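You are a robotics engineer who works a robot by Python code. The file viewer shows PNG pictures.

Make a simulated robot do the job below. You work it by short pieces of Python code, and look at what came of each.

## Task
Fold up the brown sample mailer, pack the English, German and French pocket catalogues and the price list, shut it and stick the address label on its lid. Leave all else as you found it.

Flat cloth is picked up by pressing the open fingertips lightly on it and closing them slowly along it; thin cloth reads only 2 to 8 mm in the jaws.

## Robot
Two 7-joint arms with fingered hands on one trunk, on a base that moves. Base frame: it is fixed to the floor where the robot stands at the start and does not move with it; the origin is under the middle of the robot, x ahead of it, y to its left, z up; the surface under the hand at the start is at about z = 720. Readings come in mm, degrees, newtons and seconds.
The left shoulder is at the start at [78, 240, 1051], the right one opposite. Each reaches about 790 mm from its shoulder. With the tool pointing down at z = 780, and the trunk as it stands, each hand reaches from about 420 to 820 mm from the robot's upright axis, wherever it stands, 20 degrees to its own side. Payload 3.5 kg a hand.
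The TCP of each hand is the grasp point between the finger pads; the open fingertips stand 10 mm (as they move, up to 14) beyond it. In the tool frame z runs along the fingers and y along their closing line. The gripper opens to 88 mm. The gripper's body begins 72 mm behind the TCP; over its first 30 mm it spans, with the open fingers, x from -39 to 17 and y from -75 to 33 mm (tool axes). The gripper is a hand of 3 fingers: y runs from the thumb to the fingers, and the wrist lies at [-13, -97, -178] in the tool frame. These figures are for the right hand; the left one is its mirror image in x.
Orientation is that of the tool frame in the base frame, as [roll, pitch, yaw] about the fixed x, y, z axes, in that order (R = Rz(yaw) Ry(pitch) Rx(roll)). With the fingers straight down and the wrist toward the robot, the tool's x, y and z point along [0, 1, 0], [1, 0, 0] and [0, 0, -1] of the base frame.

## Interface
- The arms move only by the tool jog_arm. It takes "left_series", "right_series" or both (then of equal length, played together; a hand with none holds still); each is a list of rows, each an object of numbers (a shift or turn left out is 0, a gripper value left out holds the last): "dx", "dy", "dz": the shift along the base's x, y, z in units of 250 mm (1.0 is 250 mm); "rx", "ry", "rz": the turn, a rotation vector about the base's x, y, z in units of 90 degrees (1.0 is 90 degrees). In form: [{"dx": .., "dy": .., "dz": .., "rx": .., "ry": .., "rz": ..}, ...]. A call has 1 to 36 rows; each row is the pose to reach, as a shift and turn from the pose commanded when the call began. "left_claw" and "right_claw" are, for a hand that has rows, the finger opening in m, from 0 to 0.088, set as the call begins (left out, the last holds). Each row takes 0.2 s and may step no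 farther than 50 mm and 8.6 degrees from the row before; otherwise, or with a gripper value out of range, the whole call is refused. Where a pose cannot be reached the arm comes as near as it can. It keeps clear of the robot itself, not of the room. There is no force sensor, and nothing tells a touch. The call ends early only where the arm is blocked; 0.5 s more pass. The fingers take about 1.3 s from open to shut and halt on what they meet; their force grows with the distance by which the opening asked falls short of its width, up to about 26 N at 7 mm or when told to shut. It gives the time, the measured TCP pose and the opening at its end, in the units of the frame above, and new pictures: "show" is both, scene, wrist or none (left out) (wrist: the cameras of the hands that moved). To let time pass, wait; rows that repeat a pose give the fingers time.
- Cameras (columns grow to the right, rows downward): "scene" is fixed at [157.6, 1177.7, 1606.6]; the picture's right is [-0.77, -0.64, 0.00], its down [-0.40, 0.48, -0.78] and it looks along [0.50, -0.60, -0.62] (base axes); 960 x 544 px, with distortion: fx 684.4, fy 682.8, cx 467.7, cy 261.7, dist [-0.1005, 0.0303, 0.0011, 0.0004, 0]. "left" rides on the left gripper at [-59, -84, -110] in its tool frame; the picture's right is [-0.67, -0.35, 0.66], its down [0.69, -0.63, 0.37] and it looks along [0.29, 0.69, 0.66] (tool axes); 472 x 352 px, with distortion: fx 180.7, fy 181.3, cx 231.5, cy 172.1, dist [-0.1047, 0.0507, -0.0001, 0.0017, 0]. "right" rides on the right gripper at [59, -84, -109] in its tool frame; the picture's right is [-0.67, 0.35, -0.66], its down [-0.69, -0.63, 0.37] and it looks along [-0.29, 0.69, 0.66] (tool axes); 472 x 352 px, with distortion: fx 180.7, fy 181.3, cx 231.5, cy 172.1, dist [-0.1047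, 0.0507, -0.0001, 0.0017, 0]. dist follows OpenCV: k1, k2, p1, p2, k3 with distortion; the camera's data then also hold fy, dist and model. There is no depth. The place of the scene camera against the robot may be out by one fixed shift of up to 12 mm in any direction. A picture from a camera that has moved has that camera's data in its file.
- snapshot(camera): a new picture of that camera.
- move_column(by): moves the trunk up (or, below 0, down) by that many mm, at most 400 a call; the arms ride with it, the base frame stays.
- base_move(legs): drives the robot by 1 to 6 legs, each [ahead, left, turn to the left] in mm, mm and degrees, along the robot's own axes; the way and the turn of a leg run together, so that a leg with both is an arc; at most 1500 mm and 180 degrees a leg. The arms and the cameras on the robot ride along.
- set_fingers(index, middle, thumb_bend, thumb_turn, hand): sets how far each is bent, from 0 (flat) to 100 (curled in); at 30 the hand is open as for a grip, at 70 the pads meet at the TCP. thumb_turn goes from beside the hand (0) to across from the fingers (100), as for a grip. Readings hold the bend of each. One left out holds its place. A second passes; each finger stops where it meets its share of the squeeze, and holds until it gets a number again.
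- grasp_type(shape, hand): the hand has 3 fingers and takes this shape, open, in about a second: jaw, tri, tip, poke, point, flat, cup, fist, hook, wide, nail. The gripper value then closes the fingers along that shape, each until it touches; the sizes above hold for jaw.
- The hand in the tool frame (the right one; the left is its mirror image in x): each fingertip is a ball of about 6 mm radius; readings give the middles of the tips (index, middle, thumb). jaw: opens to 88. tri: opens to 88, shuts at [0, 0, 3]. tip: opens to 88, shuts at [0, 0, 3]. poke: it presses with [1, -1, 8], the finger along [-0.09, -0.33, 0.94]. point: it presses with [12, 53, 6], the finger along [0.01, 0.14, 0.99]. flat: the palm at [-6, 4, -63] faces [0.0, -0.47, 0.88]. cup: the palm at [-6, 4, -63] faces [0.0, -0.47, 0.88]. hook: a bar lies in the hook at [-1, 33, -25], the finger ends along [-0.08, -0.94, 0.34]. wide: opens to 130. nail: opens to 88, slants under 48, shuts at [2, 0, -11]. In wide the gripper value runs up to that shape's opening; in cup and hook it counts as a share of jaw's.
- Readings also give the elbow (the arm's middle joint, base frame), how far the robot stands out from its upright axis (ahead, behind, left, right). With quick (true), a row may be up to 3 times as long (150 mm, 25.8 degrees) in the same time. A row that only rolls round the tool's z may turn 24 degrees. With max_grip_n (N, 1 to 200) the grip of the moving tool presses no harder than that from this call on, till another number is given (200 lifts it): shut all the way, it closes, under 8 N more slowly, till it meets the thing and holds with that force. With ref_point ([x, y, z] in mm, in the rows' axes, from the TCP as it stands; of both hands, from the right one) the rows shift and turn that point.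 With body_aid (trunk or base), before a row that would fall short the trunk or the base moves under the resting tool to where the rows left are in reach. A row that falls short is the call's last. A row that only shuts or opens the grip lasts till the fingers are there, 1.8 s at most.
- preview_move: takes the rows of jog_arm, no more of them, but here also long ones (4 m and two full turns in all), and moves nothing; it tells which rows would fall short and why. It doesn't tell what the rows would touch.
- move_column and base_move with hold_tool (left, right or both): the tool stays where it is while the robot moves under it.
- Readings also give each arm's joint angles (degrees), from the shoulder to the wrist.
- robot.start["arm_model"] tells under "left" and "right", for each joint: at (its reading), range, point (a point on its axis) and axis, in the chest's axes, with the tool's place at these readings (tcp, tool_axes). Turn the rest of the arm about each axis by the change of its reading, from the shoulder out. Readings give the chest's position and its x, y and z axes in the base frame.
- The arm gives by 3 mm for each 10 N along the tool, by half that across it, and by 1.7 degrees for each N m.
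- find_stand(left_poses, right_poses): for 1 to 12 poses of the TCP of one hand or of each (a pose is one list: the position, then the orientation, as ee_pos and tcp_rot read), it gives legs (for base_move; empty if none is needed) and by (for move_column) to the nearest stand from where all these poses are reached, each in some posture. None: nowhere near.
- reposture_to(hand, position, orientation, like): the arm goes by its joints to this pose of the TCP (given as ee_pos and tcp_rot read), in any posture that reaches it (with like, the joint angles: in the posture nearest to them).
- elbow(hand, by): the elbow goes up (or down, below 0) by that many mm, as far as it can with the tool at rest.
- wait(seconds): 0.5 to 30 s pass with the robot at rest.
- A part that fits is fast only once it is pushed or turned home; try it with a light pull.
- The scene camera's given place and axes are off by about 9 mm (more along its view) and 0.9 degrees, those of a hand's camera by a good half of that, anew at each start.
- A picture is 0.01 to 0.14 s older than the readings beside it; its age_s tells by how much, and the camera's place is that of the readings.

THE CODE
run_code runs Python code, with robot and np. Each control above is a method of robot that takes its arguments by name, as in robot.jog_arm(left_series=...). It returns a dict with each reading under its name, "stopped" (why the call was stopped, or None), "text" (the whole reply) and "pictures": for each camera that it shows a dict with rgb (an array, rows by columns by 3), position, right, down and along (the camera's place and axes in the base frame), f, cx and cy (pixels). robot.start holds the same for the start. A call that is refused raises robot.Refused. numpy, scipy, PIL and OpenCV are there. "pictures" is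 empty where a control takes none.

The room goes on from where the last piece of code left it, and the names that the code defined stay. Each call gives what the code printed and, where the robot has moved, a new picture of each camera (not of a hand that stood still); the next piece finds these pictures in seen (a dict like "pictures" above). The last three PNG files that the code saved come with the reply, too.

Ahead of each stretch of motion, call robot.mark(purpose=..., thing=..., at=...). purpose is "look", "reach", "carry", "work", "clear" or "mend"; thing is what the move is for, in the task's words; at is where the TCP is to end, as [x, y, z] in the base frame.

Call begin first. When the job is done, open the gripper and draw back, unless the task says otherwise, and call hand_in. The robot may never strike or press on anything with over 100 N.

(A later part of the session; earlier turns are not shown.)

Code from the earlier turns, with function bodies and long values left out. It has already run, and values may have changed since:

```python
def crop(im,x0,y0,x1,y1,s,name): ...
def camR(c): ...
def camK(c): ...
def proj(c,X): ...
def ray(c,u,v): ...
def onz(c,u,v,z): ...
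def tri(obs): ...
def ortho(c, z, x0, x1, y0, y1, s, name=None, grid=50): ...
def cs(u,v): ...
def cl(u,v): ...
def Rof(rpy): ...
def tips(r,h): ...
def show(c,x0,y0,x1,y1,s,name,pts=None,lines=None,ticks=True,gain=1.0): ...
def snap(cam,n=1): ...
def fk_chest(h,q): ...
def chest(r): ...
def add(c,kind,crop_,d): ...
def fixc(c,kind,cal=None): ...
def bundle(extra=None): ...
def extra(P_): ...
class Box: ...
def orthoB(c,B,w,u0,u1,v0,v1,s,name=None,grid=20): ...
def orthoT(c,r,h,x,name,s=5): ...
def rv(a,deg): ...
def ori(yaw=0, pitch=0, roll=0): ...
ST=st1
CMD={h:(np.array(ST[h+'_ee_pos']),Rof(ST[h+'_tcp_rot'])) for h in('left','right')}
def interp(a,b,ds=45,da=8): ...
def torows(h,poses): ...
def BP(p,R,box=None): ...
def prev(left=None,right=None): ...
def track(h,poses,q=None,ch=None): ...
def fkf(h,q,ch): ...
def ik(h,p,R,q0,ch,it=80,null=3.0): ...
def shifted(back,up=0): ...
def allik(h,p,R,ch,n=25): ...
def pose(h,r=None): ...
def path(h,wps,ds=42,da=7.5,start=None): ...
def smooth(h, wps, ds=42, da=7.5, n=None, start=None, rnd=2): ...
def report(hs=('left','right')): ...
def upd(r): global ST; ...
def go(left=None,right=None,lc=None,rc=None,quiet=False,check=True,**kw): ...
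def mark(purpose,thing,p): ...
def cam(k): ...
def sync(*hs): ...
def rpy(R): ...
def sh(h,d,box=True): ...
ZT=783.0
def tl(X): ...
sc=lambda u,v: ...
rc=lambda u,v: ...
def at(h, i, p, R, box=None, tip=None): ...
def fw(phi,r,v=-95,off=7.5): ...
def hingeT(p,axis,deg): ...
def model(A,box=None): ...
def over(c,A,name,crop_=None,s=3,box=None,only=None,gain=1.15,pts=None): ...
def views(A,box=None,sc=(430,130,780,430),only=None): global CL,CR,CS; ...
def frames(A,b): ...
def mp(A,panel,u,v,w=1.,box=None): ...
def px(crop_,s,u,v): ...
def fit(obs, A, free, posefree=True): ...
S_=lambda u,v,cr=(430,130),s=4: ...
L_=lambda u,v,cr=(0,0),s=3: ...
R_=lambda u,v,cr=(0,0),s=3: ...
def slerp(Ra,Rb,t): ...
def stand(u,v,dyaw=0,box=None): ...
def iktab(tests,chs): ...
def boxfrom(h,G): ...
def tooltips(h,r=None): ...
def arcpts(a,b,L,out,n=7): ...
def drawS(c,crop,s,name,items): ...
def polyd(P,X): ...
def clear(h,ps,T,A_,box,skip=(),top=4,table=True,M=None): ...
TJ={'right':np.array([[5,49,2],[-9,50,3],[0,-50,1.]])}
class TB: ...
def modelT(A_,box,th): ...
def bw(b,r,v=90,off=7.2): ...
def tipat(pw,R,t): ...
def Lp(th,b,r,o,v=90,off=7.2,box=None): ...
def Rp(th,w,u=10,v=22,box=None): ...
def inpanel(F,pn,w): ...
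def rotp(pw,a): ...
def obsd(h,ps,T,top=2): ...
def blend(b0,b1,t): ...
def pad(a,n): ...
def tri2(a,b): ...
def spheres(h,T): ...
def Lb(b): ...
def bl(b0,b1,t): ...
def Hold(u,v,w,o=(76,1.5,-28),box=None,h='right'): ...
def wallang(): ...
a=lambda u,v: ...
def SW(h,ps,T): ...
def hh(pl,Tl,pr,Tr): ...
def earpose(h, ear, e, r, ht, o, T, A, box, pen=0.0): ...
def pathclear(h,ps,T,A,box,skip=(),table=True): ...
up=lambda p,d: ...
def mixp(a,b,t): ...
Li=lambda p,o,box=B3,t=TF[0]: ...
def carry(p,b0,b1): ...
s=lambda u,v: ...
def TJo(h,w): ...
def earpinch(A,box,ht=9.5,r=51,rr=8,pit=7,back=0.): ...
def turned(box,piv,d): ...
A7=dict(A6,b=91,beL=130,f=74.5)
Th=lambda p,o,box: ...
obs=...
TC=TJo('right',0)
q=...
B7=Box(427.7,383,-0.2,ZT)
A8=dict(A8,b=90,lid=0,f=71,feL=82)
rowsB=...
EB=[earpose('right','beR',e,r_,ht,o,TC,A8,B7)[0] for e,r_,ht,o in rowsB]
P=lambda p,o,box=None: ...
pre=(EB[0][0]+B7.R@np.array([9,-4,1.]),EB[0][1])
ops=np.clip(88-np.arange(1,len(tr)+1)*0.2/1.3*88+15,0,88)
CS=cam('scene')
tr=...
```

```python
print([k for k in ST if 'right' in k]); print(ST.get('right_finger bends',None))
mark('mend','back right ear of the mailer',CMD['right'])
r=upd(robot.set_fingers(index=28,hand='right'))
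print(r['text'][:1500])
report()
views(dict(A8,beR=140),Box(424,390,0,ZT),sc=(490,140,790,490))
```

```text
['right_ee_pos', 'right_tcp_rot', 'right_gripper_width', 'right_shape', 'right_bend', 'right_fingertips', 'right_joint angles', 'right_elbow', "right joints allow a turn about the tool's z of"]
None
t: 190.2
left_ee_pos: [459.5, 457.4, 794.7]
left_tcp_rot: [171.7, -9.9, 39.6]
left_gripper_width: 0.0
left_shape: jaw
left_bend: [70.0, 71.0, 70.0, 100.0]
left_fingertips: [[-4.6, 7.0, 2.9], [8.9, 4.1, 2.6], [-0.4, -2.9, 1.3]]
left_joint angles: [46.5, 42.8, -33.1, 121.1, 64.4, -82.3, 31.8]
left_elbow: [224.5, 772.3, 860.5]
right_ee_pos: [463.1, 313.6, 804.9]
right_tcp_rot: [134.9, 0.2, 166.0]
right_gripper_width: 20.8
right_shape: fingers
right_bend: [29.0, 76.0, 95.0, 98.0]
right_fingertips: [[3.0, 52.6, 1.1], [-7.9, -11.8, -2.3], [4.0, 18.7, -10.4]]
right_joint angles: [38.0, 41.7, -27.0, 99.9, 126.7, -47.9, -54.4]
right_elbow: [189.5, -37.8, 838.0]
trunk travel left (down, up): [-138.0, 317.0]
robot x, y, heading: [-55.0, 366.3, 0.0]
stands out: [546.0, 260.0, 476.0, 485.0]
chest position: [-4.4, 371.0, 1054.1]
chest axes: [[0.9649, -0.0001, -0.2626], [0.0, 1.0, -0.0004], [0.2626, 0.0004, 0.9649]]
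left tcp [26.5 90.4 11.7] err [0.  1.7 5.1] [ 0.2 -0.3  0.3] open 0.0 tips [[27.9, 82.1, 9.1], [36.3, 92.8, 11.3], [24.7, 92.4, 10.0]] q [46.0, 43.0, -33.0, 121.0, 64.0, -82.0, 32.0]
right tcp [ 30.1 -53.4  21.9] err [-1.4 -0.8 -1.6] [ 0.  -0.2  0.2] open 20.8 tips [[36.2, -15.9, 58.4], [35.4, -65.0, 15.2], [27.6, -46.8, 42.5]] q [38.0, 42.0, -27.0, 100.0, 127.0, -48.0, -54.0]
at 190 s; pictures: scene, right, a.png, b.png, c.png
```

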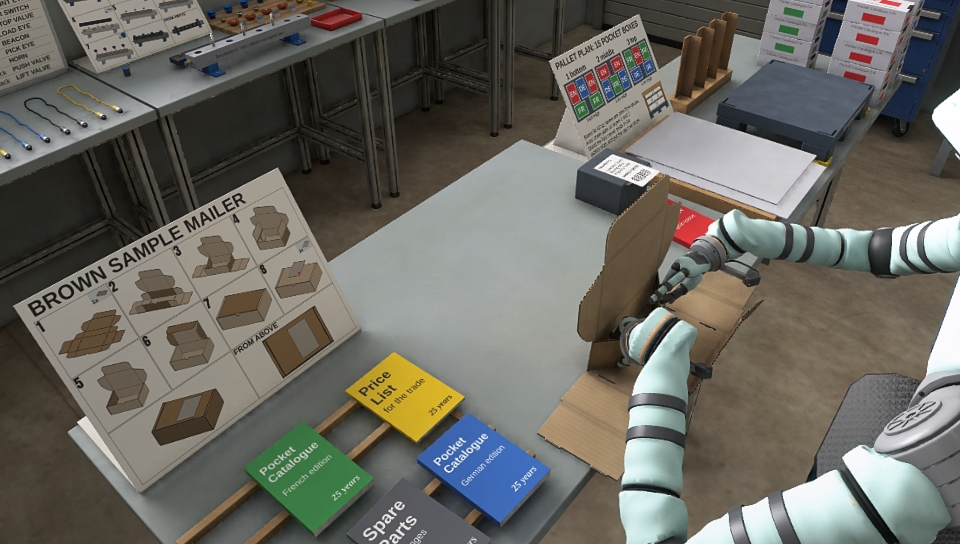

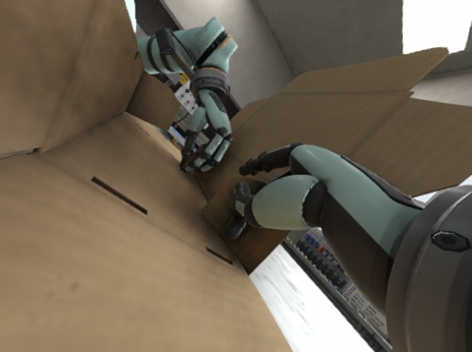

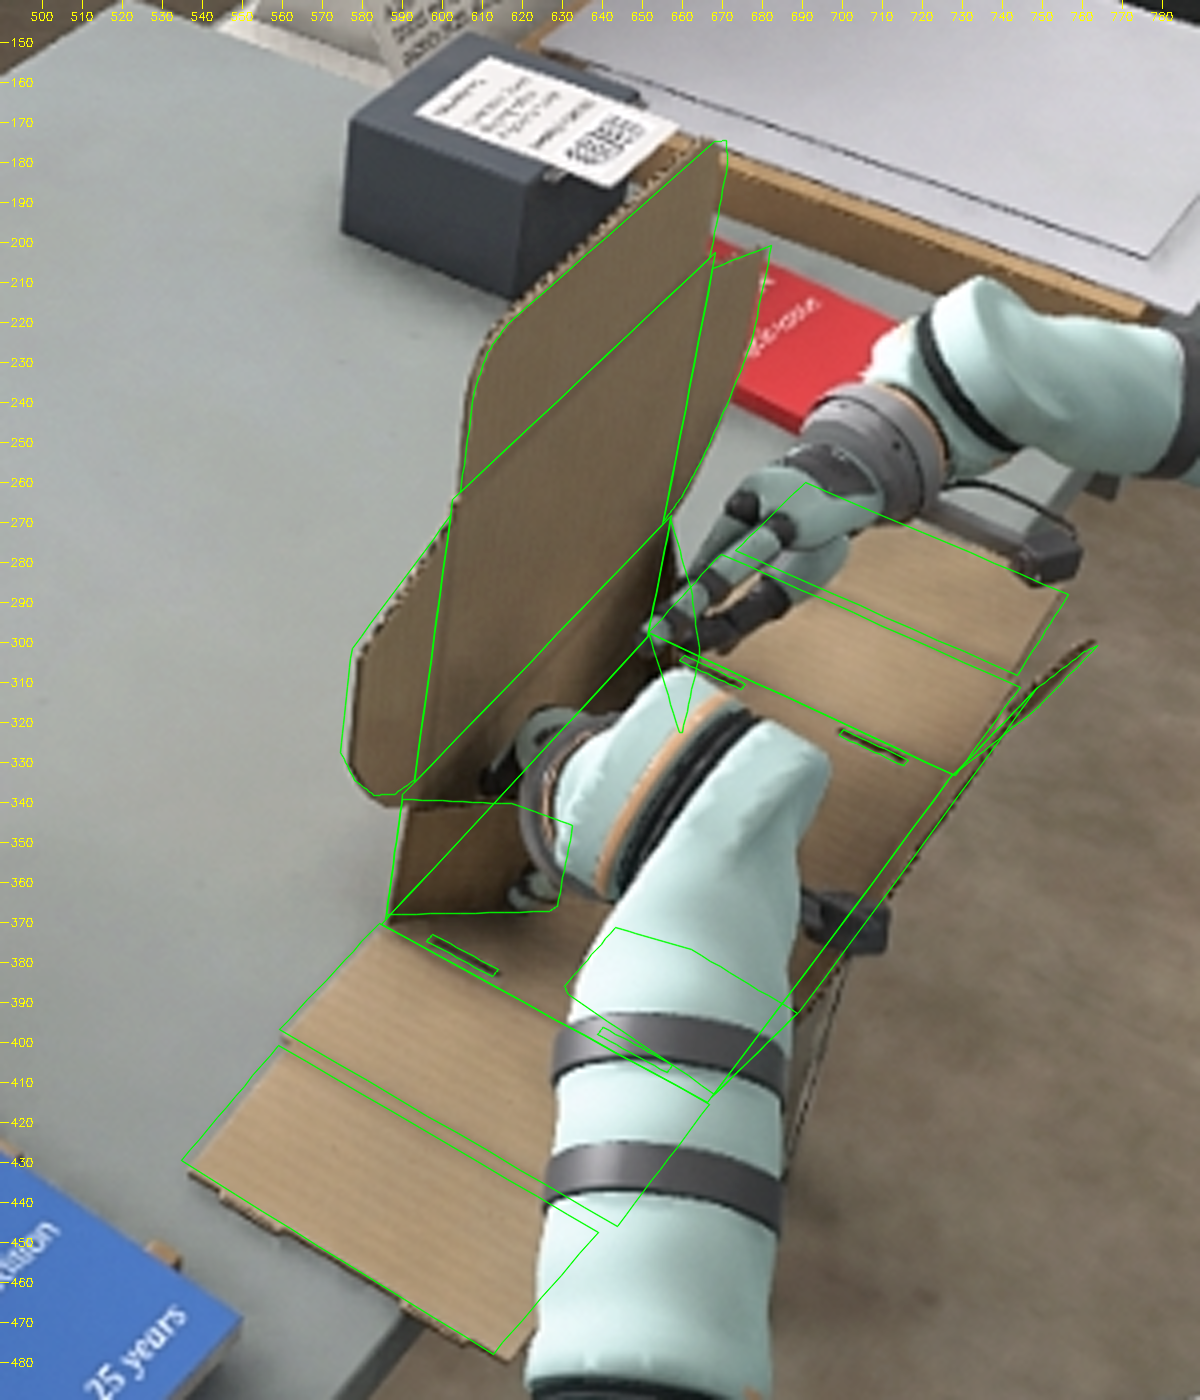

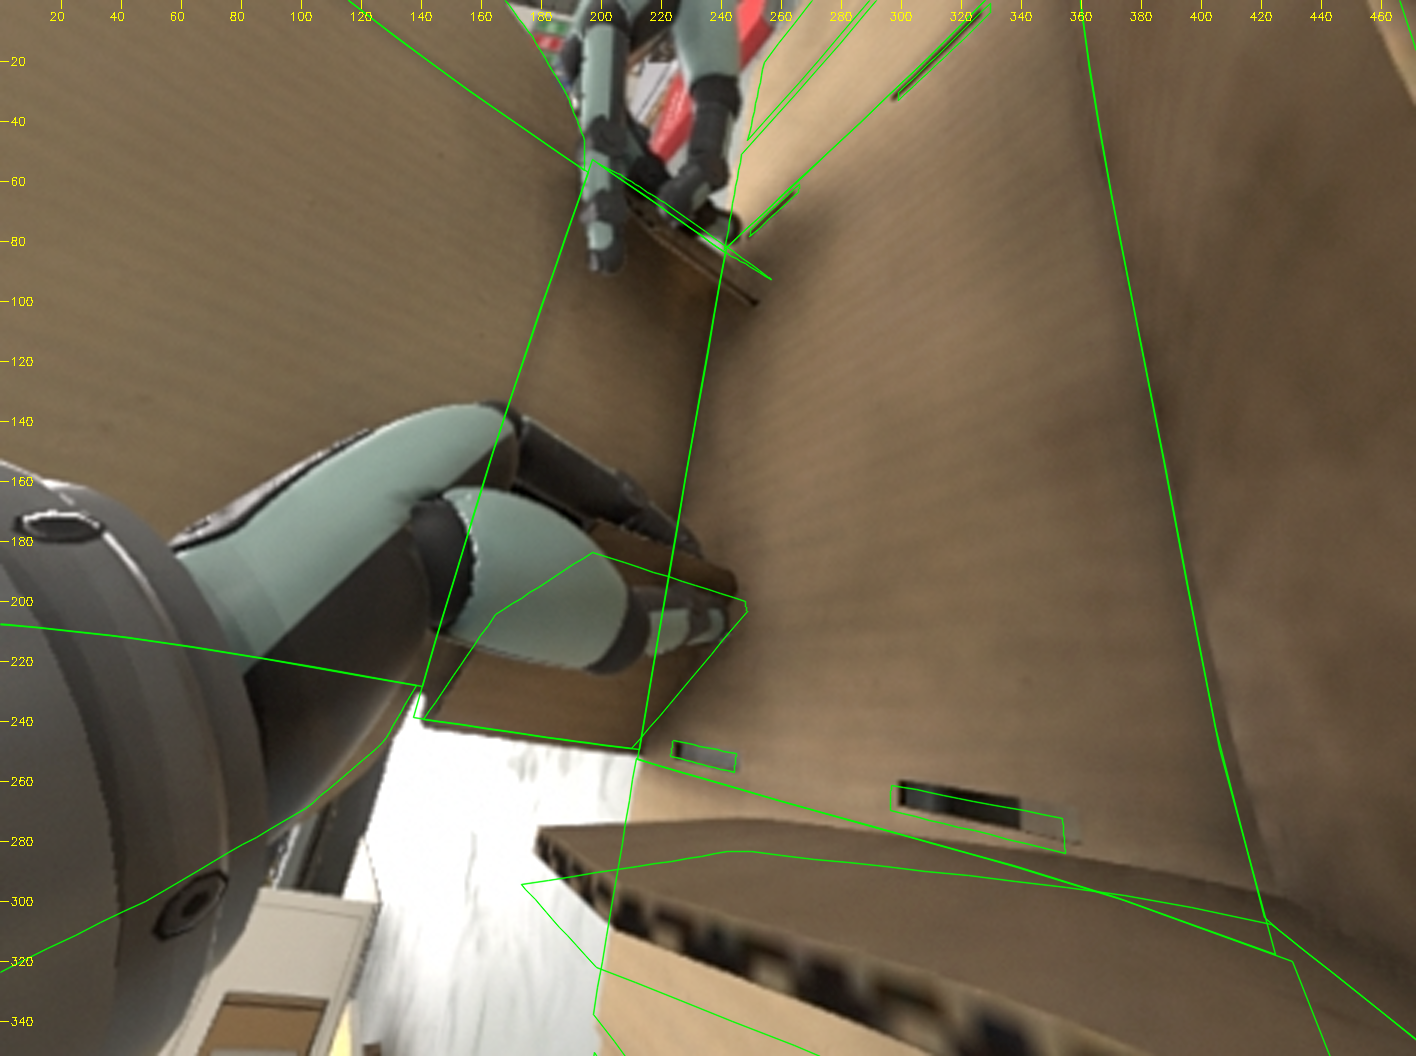

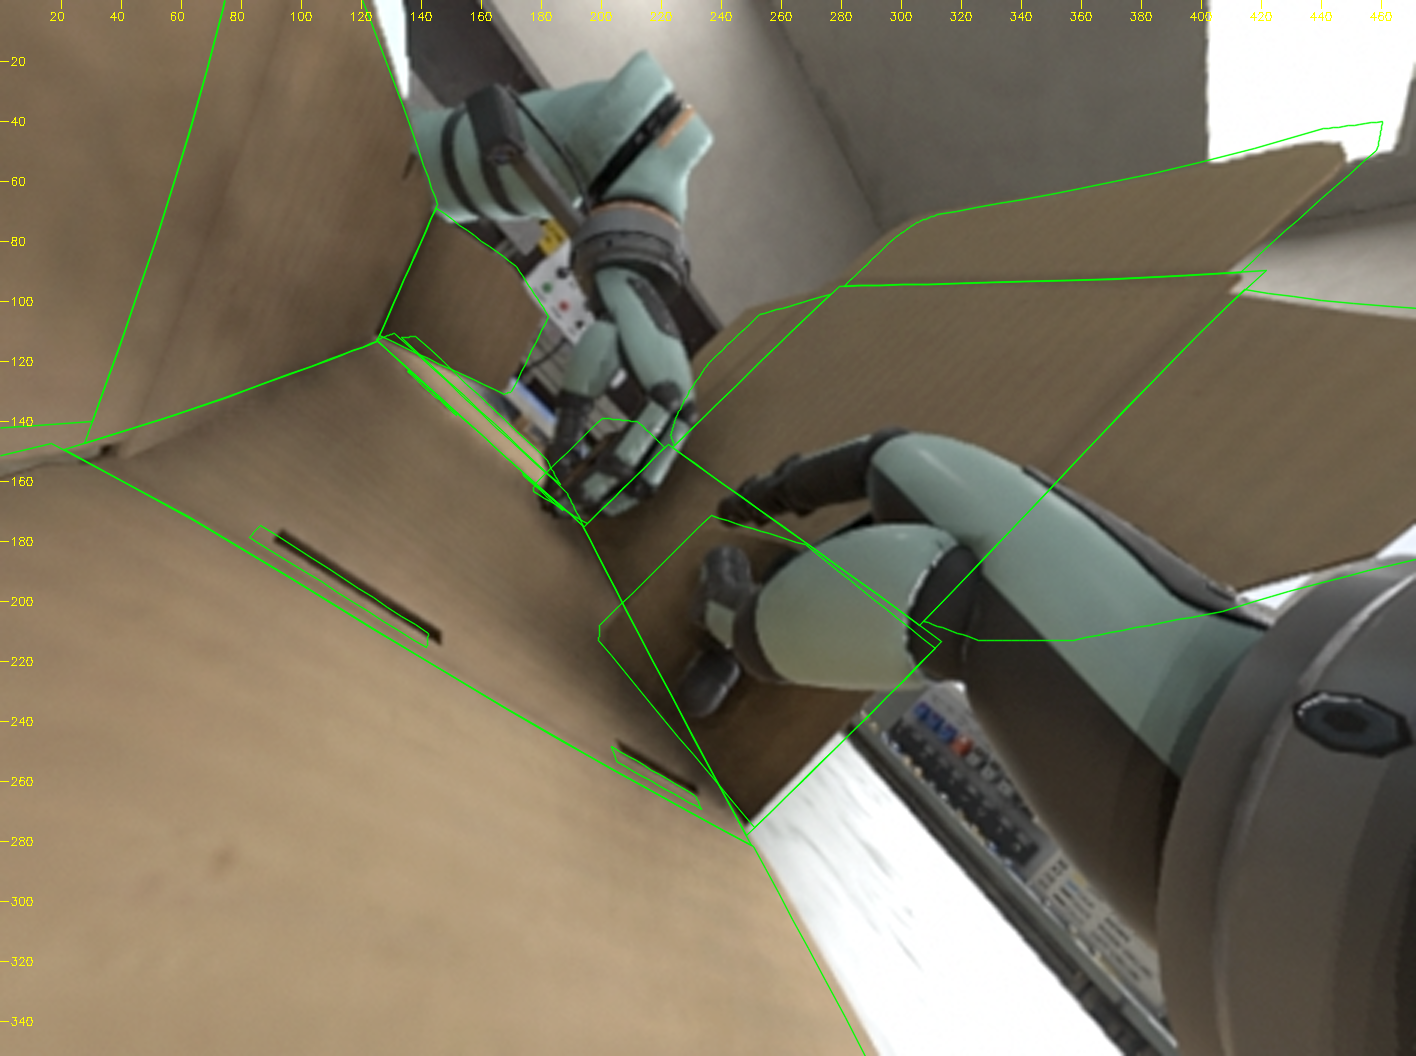

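```python
obs=[(*s(188,1174),'base',(65,252.5)),(*s(506,1362),'base',(-65,252.5)),(*s(1070,587),'base',(-65,-252.5)),(*s(432,940),'base',(52.5,104)),(*s(497,976),'base',(23,104)),(*s(840,731),'base',(-23,-104)),(*s(905,762),'base',(-52.5,-104)),
(*s(406,806),'b',(140.5,101)),(*s(360,648),'lfL',(251,159)),(*s(1095,643),'feR',(-121,-174)),
(*R_(617,744),'base',(23,-104)),(*R_(698,792),'base',(52.5,-104)),(*R_(278,534),'base',(-52.5,-104)),(*R_(440,638),'base',(-23,-104)),(*R_(438,207),'f',(-139.5,107)),(*R_(377,25),'f',(-139.5,107),(-139.5,-107)),
(*L_(899,792),'base',(-23,104)),(*L_(757,303),'beR',(75,-174)),(*L_(536,832),'feL',(-121,174)),(*L_(1360,0),'f',(-139.5,107),(-139.5,-107))]
A9,B8=fit(obs,dict(A8,beR=150),['b','lid','feL','f','beR','feR'])
TN=np.array(ST['right_fingertips']); T=TJ['right']
q=ST['right_joint angles']
rowsF=[(-10,48,30,(86,9,0)),(15,45,28,(86,9,0)),(40,44,26,(86,9,0)),(65,45,24,(86,9,0)),(88,47,23,(87,9,0)),(108,50,22,(88,9,0)),(126,52,22,(90,9,0)),(141,53,23,(92,9,0)),(153,53,24,(94,9,0)),(162,53,25,(95,9,0))]
EF=[]
for e,r_,ht,o in rowsF:
    Ab=dict(A9,beR=88)
    ps,A_,nm,loc=earpose('right','feR',e,r_,ht,o,T,Ab,B8);EF.append(ps)
    q,er,_=ik('right',*ps,q,chest(ST))
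    print(e,B8.L(ps[0]+ps[1]@T[0]).round(),nm,loc.round(),round(er,1),q.round(),clear('right',ps,T,A_,B8,skip=('feR',),top=3),obsd('right',ps,T)[0])
```

```text
shift [-9.8 23.9  0.8] pose [423.2 390.9 783. ] 0.8 {'b': np.float64(90.0), 'lid': np.float64(-0.1), 'feL': np.float64(86.7), 'f': np.float64(72.4), 'beR': np.float64(147.1), 'feR': np.float64(-11.8)} res [1.8 0.9 3.7 0.5 0.7 0.6 0.5 6.4 2.6 0.1 0.8 0.7 1.8 1.2 1.7 0.9 1.6 0.  0.5 0.1]
-10 [-118. -150.   20.] mid4 [-130. -154.   -7.] 0.1 [ 27.  75. -23. 131. 117. -63. -25.] [(30.2, 'oR', 'mid7'), (38.5, 'f', 'mid5'), (47.5, 'iR', 'mid7')] (162.8, 'english', 'th6')
15 [ -97. -157.   25.] mid4 [-128. -158.   -7.] 0.1 [ 30.  73. -22. 127. 121. -68. -26.] [(18.5, 'oR', 'mid7'), (28.5, 'iR', 'th7'), (40.9, 'f', 'mid6')] (141.2, 'english', 'th6')
40 [ -73. -154.   30.] mid4 [-126. -163.   -7.] 0.1 [ 35.  70. -24. 123. 122. -71. -25.] [(10.9, 'iR', 'th7'), (21.3, 'oR', 'mid7'), (40.0, 'f', 'idx7')] (118.4, 'english', 'th7')
65 [ -52. -139.   35.] mid5 [-114. -164.   -7.] 0.1 [ 41.  67. -28. 119. 121. -73. -23.] [(12.3, 'iR', 'th7'), (25.9, 'oR', 'mid7'), (27.9, 'table', 'mid7')] (102.8, 'english', 'th7')
88 [ -40. -118.   37.] mid6 [-103. -164.   -6.] 0.1 [ 46.  64. -31. 117. 120. -74. -20.] [(14.9, 'iR', 'th7'), (16.9, 'table', 'th7'), (23.8, 'beR', 'mid6')] (101.8, 'english', 'th7')
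108 [ -37. -100.   38.] idx7 [ -96. -151.   -6.] 0.1 [ 50.  62. -35. 116. 119. -73. -19.] [(15.1, 'iR', 'th7'), (17.1, 'table', 'th7'), (21.5, 'beR', 'mid6')] (109.3, 'english', 'th7')
126 [-39. -85.  37.] idx7 [ -96. -153.   -6.] 0.1 [ 52.  60. -37. 115. 118. -74. -19.] [(14.6, 'iR', 'th7'), (14.8, 'oR', 'th7'), (16.4, 'table', 'th7')] (119.3, 'english', 'th7')
141 [-45. -74.  36.] idx7 [ -97. -155.   -6.] 0.1 [ 54.  58. -39. 115. 118. -74. -19.] [(13.6, 'oR', 'th7'), (15.6, 'table', 'th7'), (18.1, 'iR', 'th7')] (129.9, 'english', 'th7')
153 [-52. -66.  35.] idx7 [ -97. -156.   -6.] 0.1 [ 55.  57. -40. 115. 118. -74. -19.] [(12.4, 'oR', 'th7'), (14.4, 'table', 'th7'), (21.6, 'f', 'idx7')] (138.4, 'english', 'th7')
162 [-58. -62.  34.] idx7 [ -98. -157.   -6.] 0.1 [ 55.  57. -41. 116. 118. -74. -19.] [(11.4, 'oR', 'th7'), (15.1, 'f', 'idx7'), (25.1, 'base', 'mid7')] (145.1, 'english', 'th7')
at 190 s; pictures: none, as the robot has not moved
```

```python
c=CMD['right']; sh=lambda p,d,box=None:(p[0]+(box or B8).R@np.array(d,float),p[1])
deep=sh(c,(7,4,2))
# back out on the arc round the ear's hinge
hinge=B8.W((71,-107,0))
def arc(p,d,dz=0,keep=0.3):
    R=rv([0,0,1],d); return (hinge+R@(p[0]-hinge)+np.array([0,0,dz]),rv([0,0,1],d*keep)@p[1])
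out=[deep,deep]+[arc(c,d,dz,0.15) for d,dz in((10,4),(28,6),(48,7),(68,8))]
P=lambda p,o,box=None:BP(p,ori(*o),box or B8)
tr1=smooth('right',[P((8,-165,40),(86,30,0)),P((-15,-215,42),(86,12,0))],start=out[-1])
print([B8.L(p[0]).round().tolist() for p in out+tr1])
AA=dict(A9,beR=90)
print([clear('right',p,TN,AA,B8,top=2) for p in out[-1:]+tr1])
Ri=lambda p,o,box=None,t=TJ['right'][0]:tipat((box or B8).W(p),(box or B8).R@ori(*o),t)
tr2=[Ri(p,(86,9,0)) for p in ((-38,-186,44),(-72,-200,38),(-108,-202,31),(-132,-186,25),(-130,-160,22))]
dense=[mixp(a,b,t) for a,b in zip([tr1[-1]]+tr2,tr2) for t in (0,.25,.5,.75)]
print(pathclear('right',dense,T,AA,B8),B8.L(tr1[-1][0]+tr1[-1][1]@T[0]).round())
```

```text
[[47.0, -73.0, 26.0], [47.0, -73.0, 26.0], [36.0, -83.0, 28.0], [30.0, -95.0, 30.0], [28.0, -110.0, 31.0], [32.0, -124.0, 32.0], [26.0, -135.0, 34.0], [16.0, -152.0, 37.0], [6.0, -170.0, 40.0], [-3.0, -188.0, 41.0], [-11.0, -206.0, 42.0], [-15.0, -215.0, 42.0]]
[[(4.1, 'beR', 'th7'), (16.8, 'oR', 'mid7')], [(4.5, 'beR', 'idx6'), (19.7, 'oR', 'mid7')], [(0.5, 'beR', 'idx7'), (24.4, 'oR', 'mid7')], [(11.6, 'beR', 'idx7'), (28.2, 'oR', 'mid7')], [(26.1, 'beR', 'idx7'), (30.7, 'iR', 'mid7')], [(32.8, 'iR', 'mid7'), (34.8, 'table', 'mid7')], [(33.8, 'iR', 'mid7'), (35.8, 'table', 'mid7')]]
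((9.8, 'feR', 'mid5'), 18) [ -17. -166.   50.]
at 190 s; pictures: none, as the robot has not moved
```

```python
tr1=smooth('right',[P((10,-165,47),(86,32,0)),P((-15,-215,44),(86,12,0))],start=out[-1])
mark('work','back right ear of the mailer',tr1[-1])
r=go(right=out+tr1,quiet=True)
assert not r['stopped']
mark('work','front right ear of the mailer',EF[-1])
r=go(right=tr2+[sh(EF[0],(-3,0,0))]+EF[1:],rc=88)
report(['left'])
views(dict(A9,beR=88,feR=158),B8,sc=(490,140,790,490))
```

```text
right tcp [-58.2 -87.7  26.9] err [-1.  -1.1 -1.3] [-0.1  0.1  0.1] open 82.6 tips [[-69.2, -37.9, 32.7], [-53.2, -36.4, 31.4], [-53.1, -137.0, 17.9]] q [56.0, 59.0, -43.0, 117.0, 118.0, -71.0, -20.0]
left tcp [26.3 89.8 11.2] err [-0.2  1.1  4.6] [ 0.2 -0.3  0.1] open 0.0 tips [[27.7, 81.4, 8.6], [36.2, 92.2, 10.8], [23.9, 91.9, 8.6]] q [46.0, 43.0, -33.0, 121.0, 64.0, -82.0, 32.0]
at 196 s; pictures: scene, right, a.png, b.png, c.png
```

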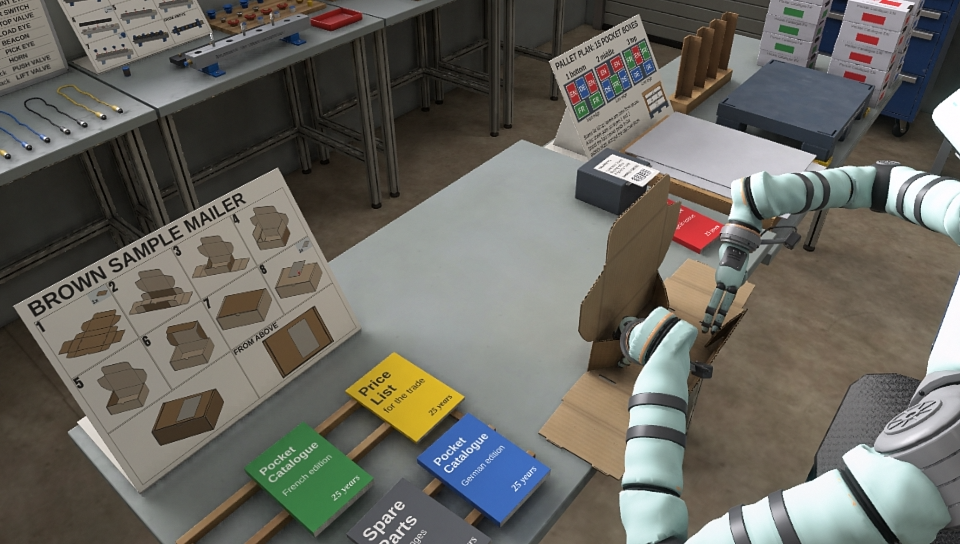

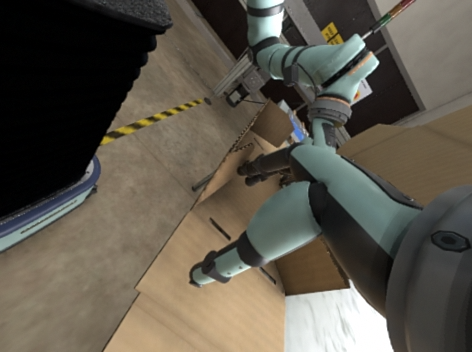

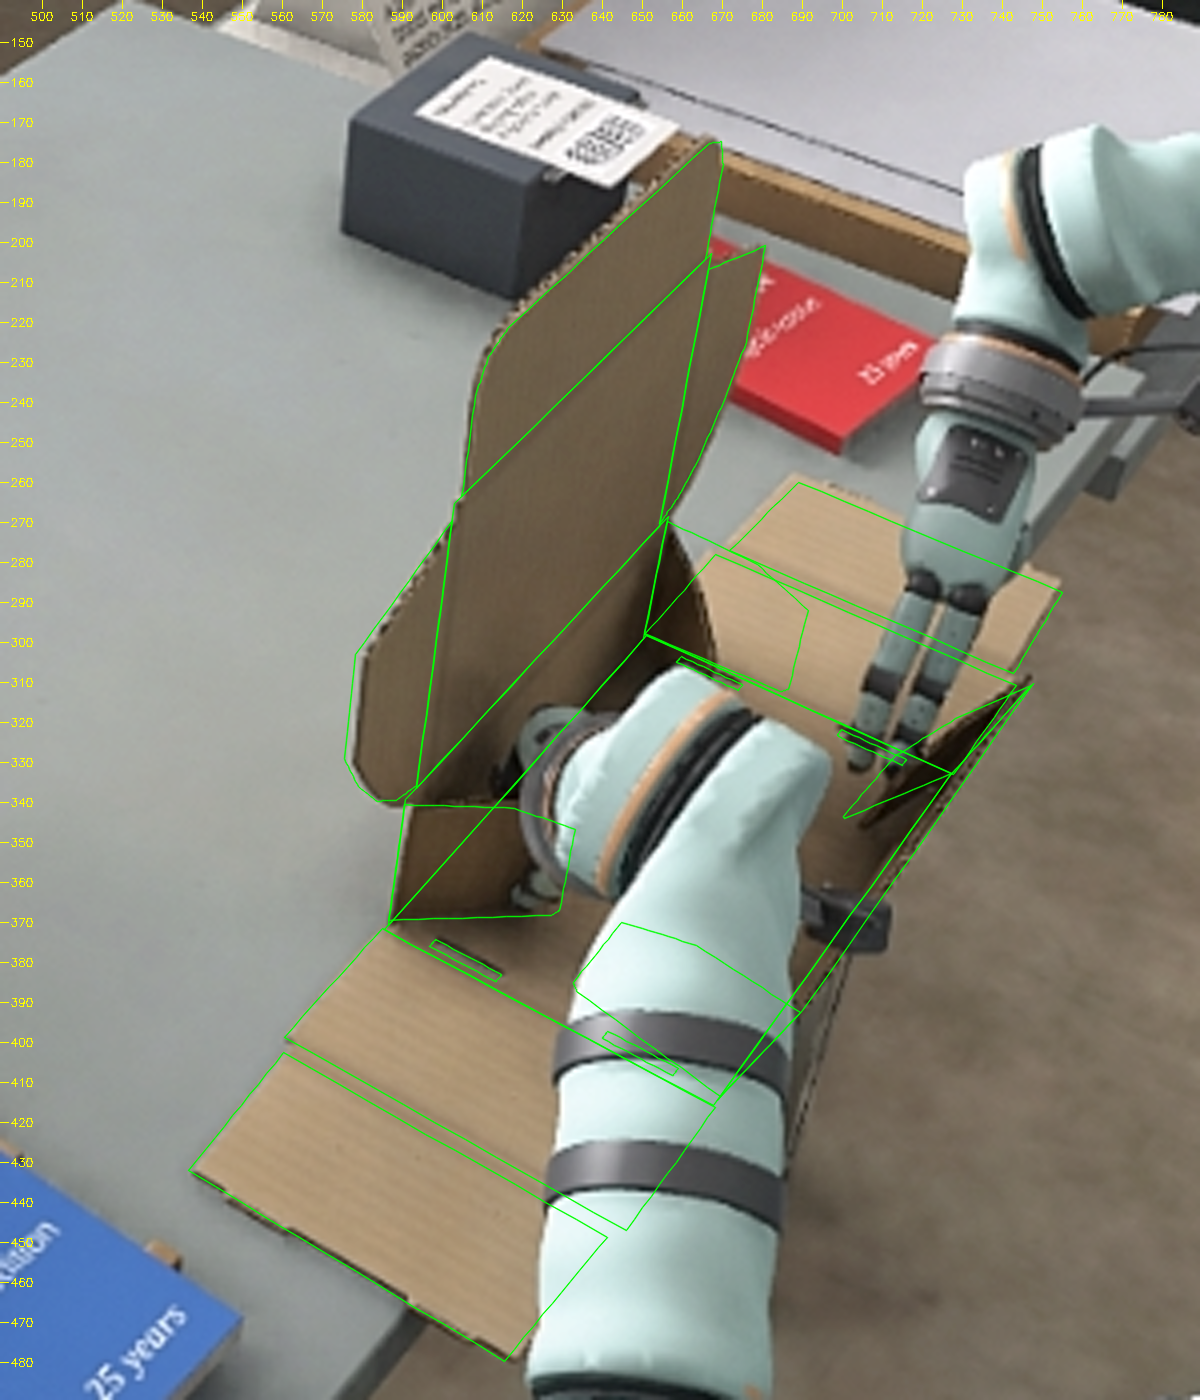

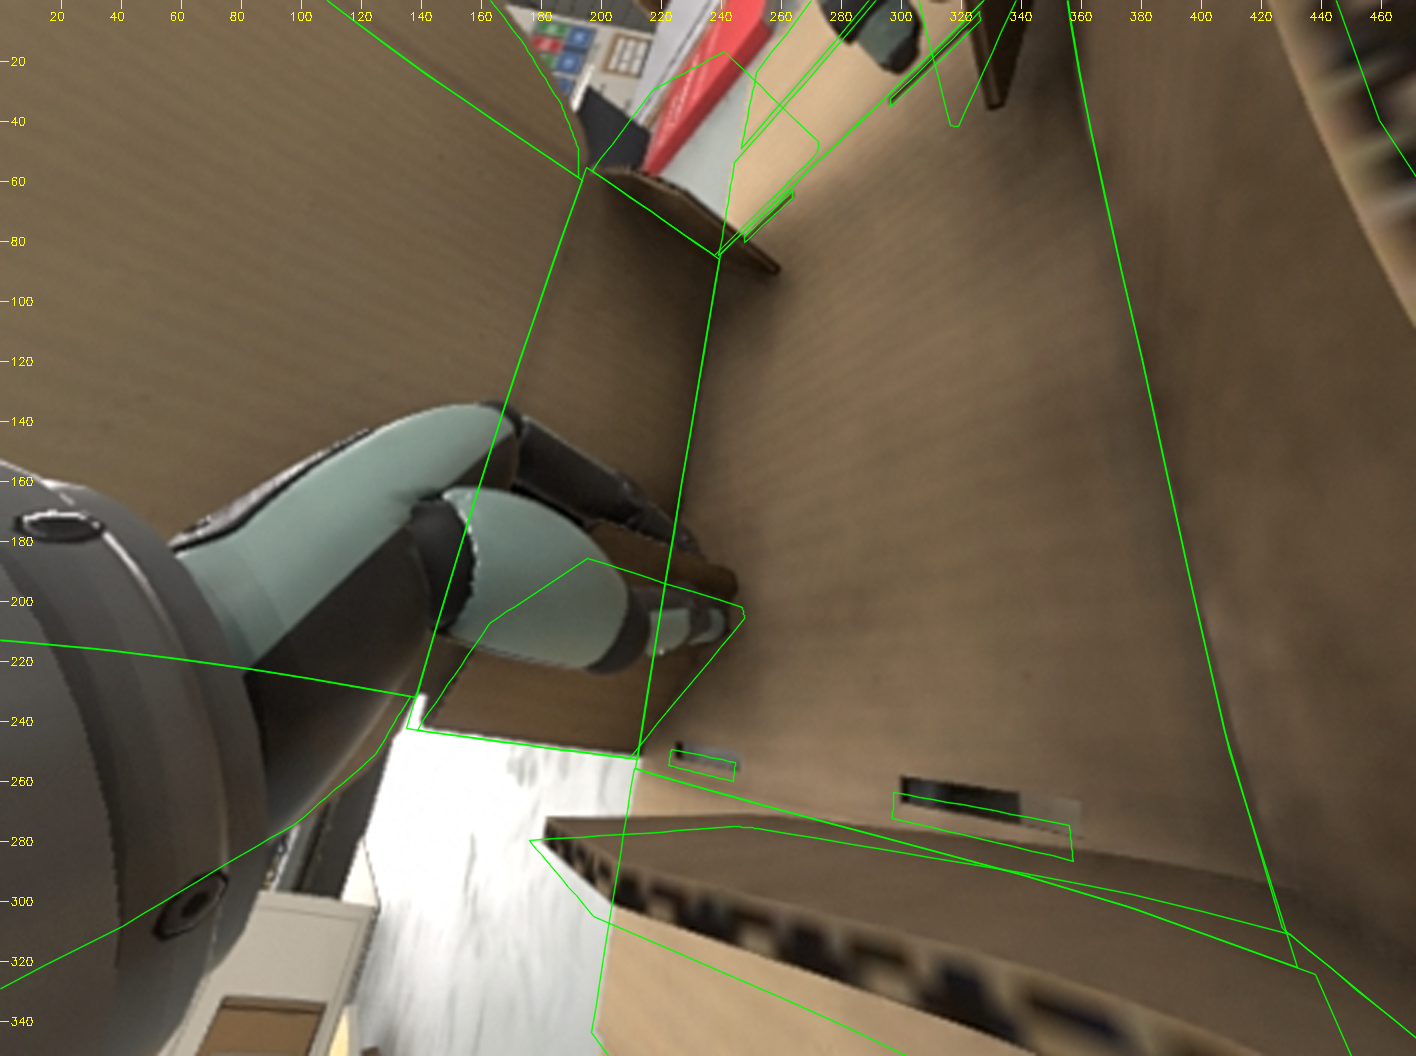

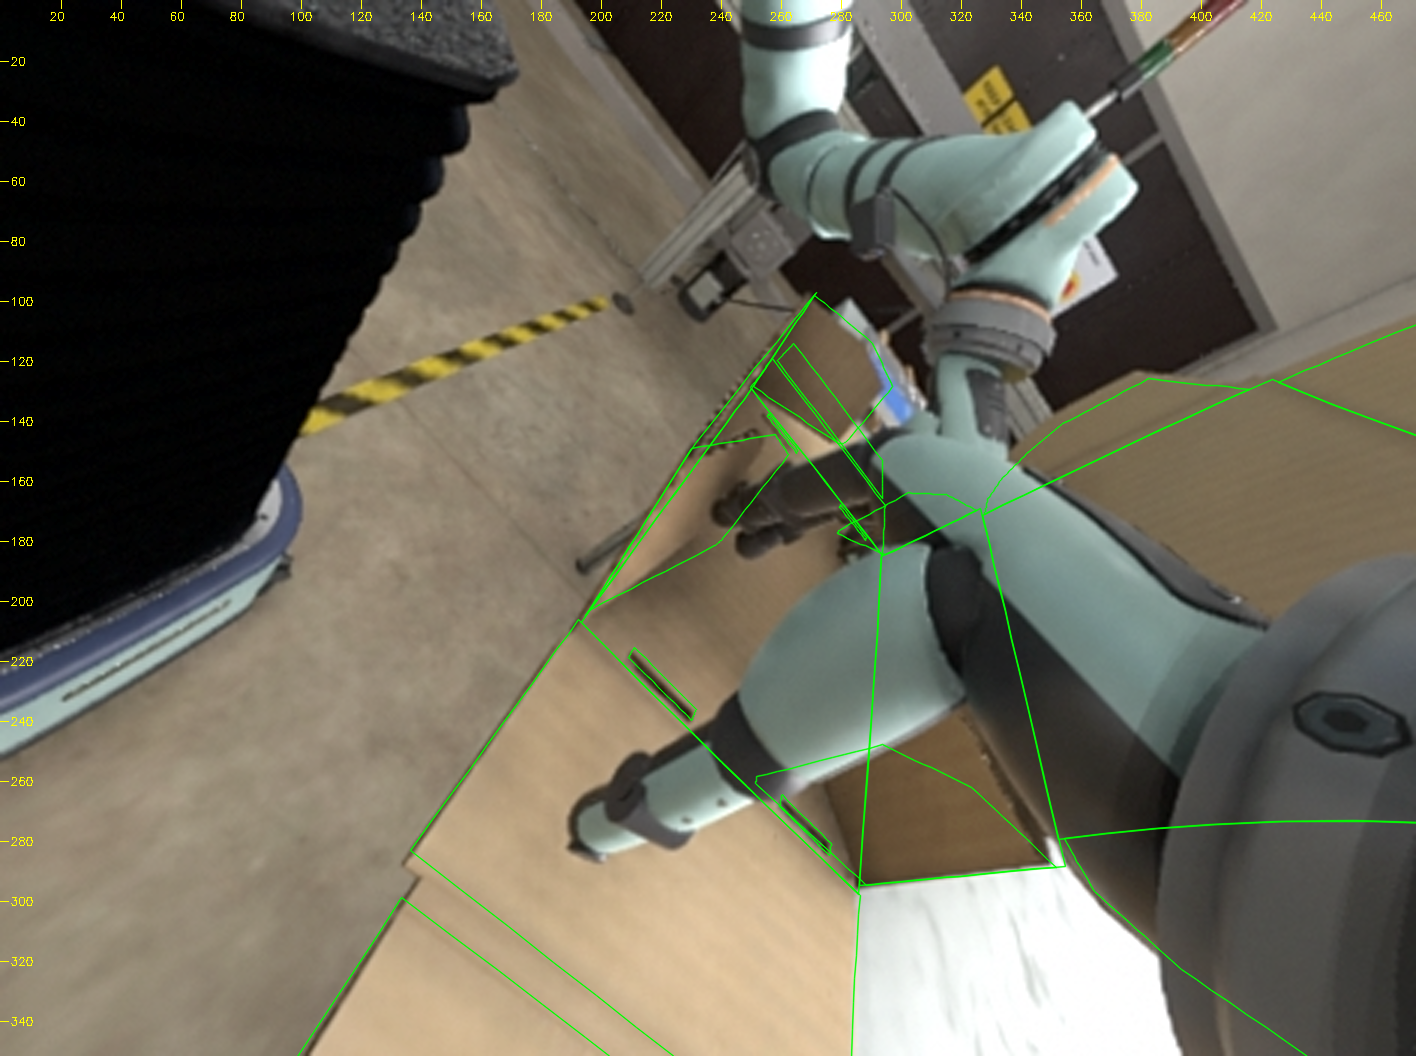

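```python
HS=Hold(0,-185,3,(88,1,0),B8)
AA=dict(A9,beR=133,feR=90)
rel=[EF[8],EF[7],EF[6],EF[5],EF[4]]
tr=[Ri((-22,-136,28),(88,5,0)),up(HS,8),HS]
print(B8.L(HS[0]+HS[1]@T.T[:,0]).round(),[clear('right',p,T,AA,B8,skip=('oR','iR','base'),top=1,table=False) for p in tr],obsd('right',HS,T))
c=CMD['left']
pr=rel+tr
pl=[c]*len(pr)+[c,up(c,5),up(c,8),up(c,8),up(c,8),up(c,4),up(c,0.5)]
mark('mend','back right ear of the mailer',HS)
r=go(left=pl,right=pad(pr,len(pl)))
views(dict(A9,beR=88,feR=90),B8,sc=(490,140,790,490))
```

```text
[  -3. -136.    3.] [[(19.2, 'feR', 'mid6')], [(22.8, 'feR', 'idx6')], [(23.5, 'feR', 'idx5')]] [(59.2, 'english', 'th7'), (187.4, 'label', 'wrist')]
left tcp [25.8 87.6 11. ] err [-0.7 -1.1  3.9] [ 0.2 -0.3  0.1] open 0.0 tips [[26.1, 79.7, 7.5], [35.2, 91.3, 10.6], [24.1, 90.5, 8.0]] q [47.0, 43.0, -33.0, 121.0, 64.0, -82.0, 32.0]
right tcp [  -7.7 -161.3    7.8] err [-0.5 -0.2  3.7] [ 0.5 -0.4  0.2] open 79.2 tips [[-11.0, -110.9, 6.9], [1.7, -110.2, 6.7], [-8.1, -209.9, 5.0]] q [56.0, 64.0, -42.0, 108.0, 120.0, -75.0, -24.0]
at 201 s; pictures: scene, right, a.png, b.png, c.png
```

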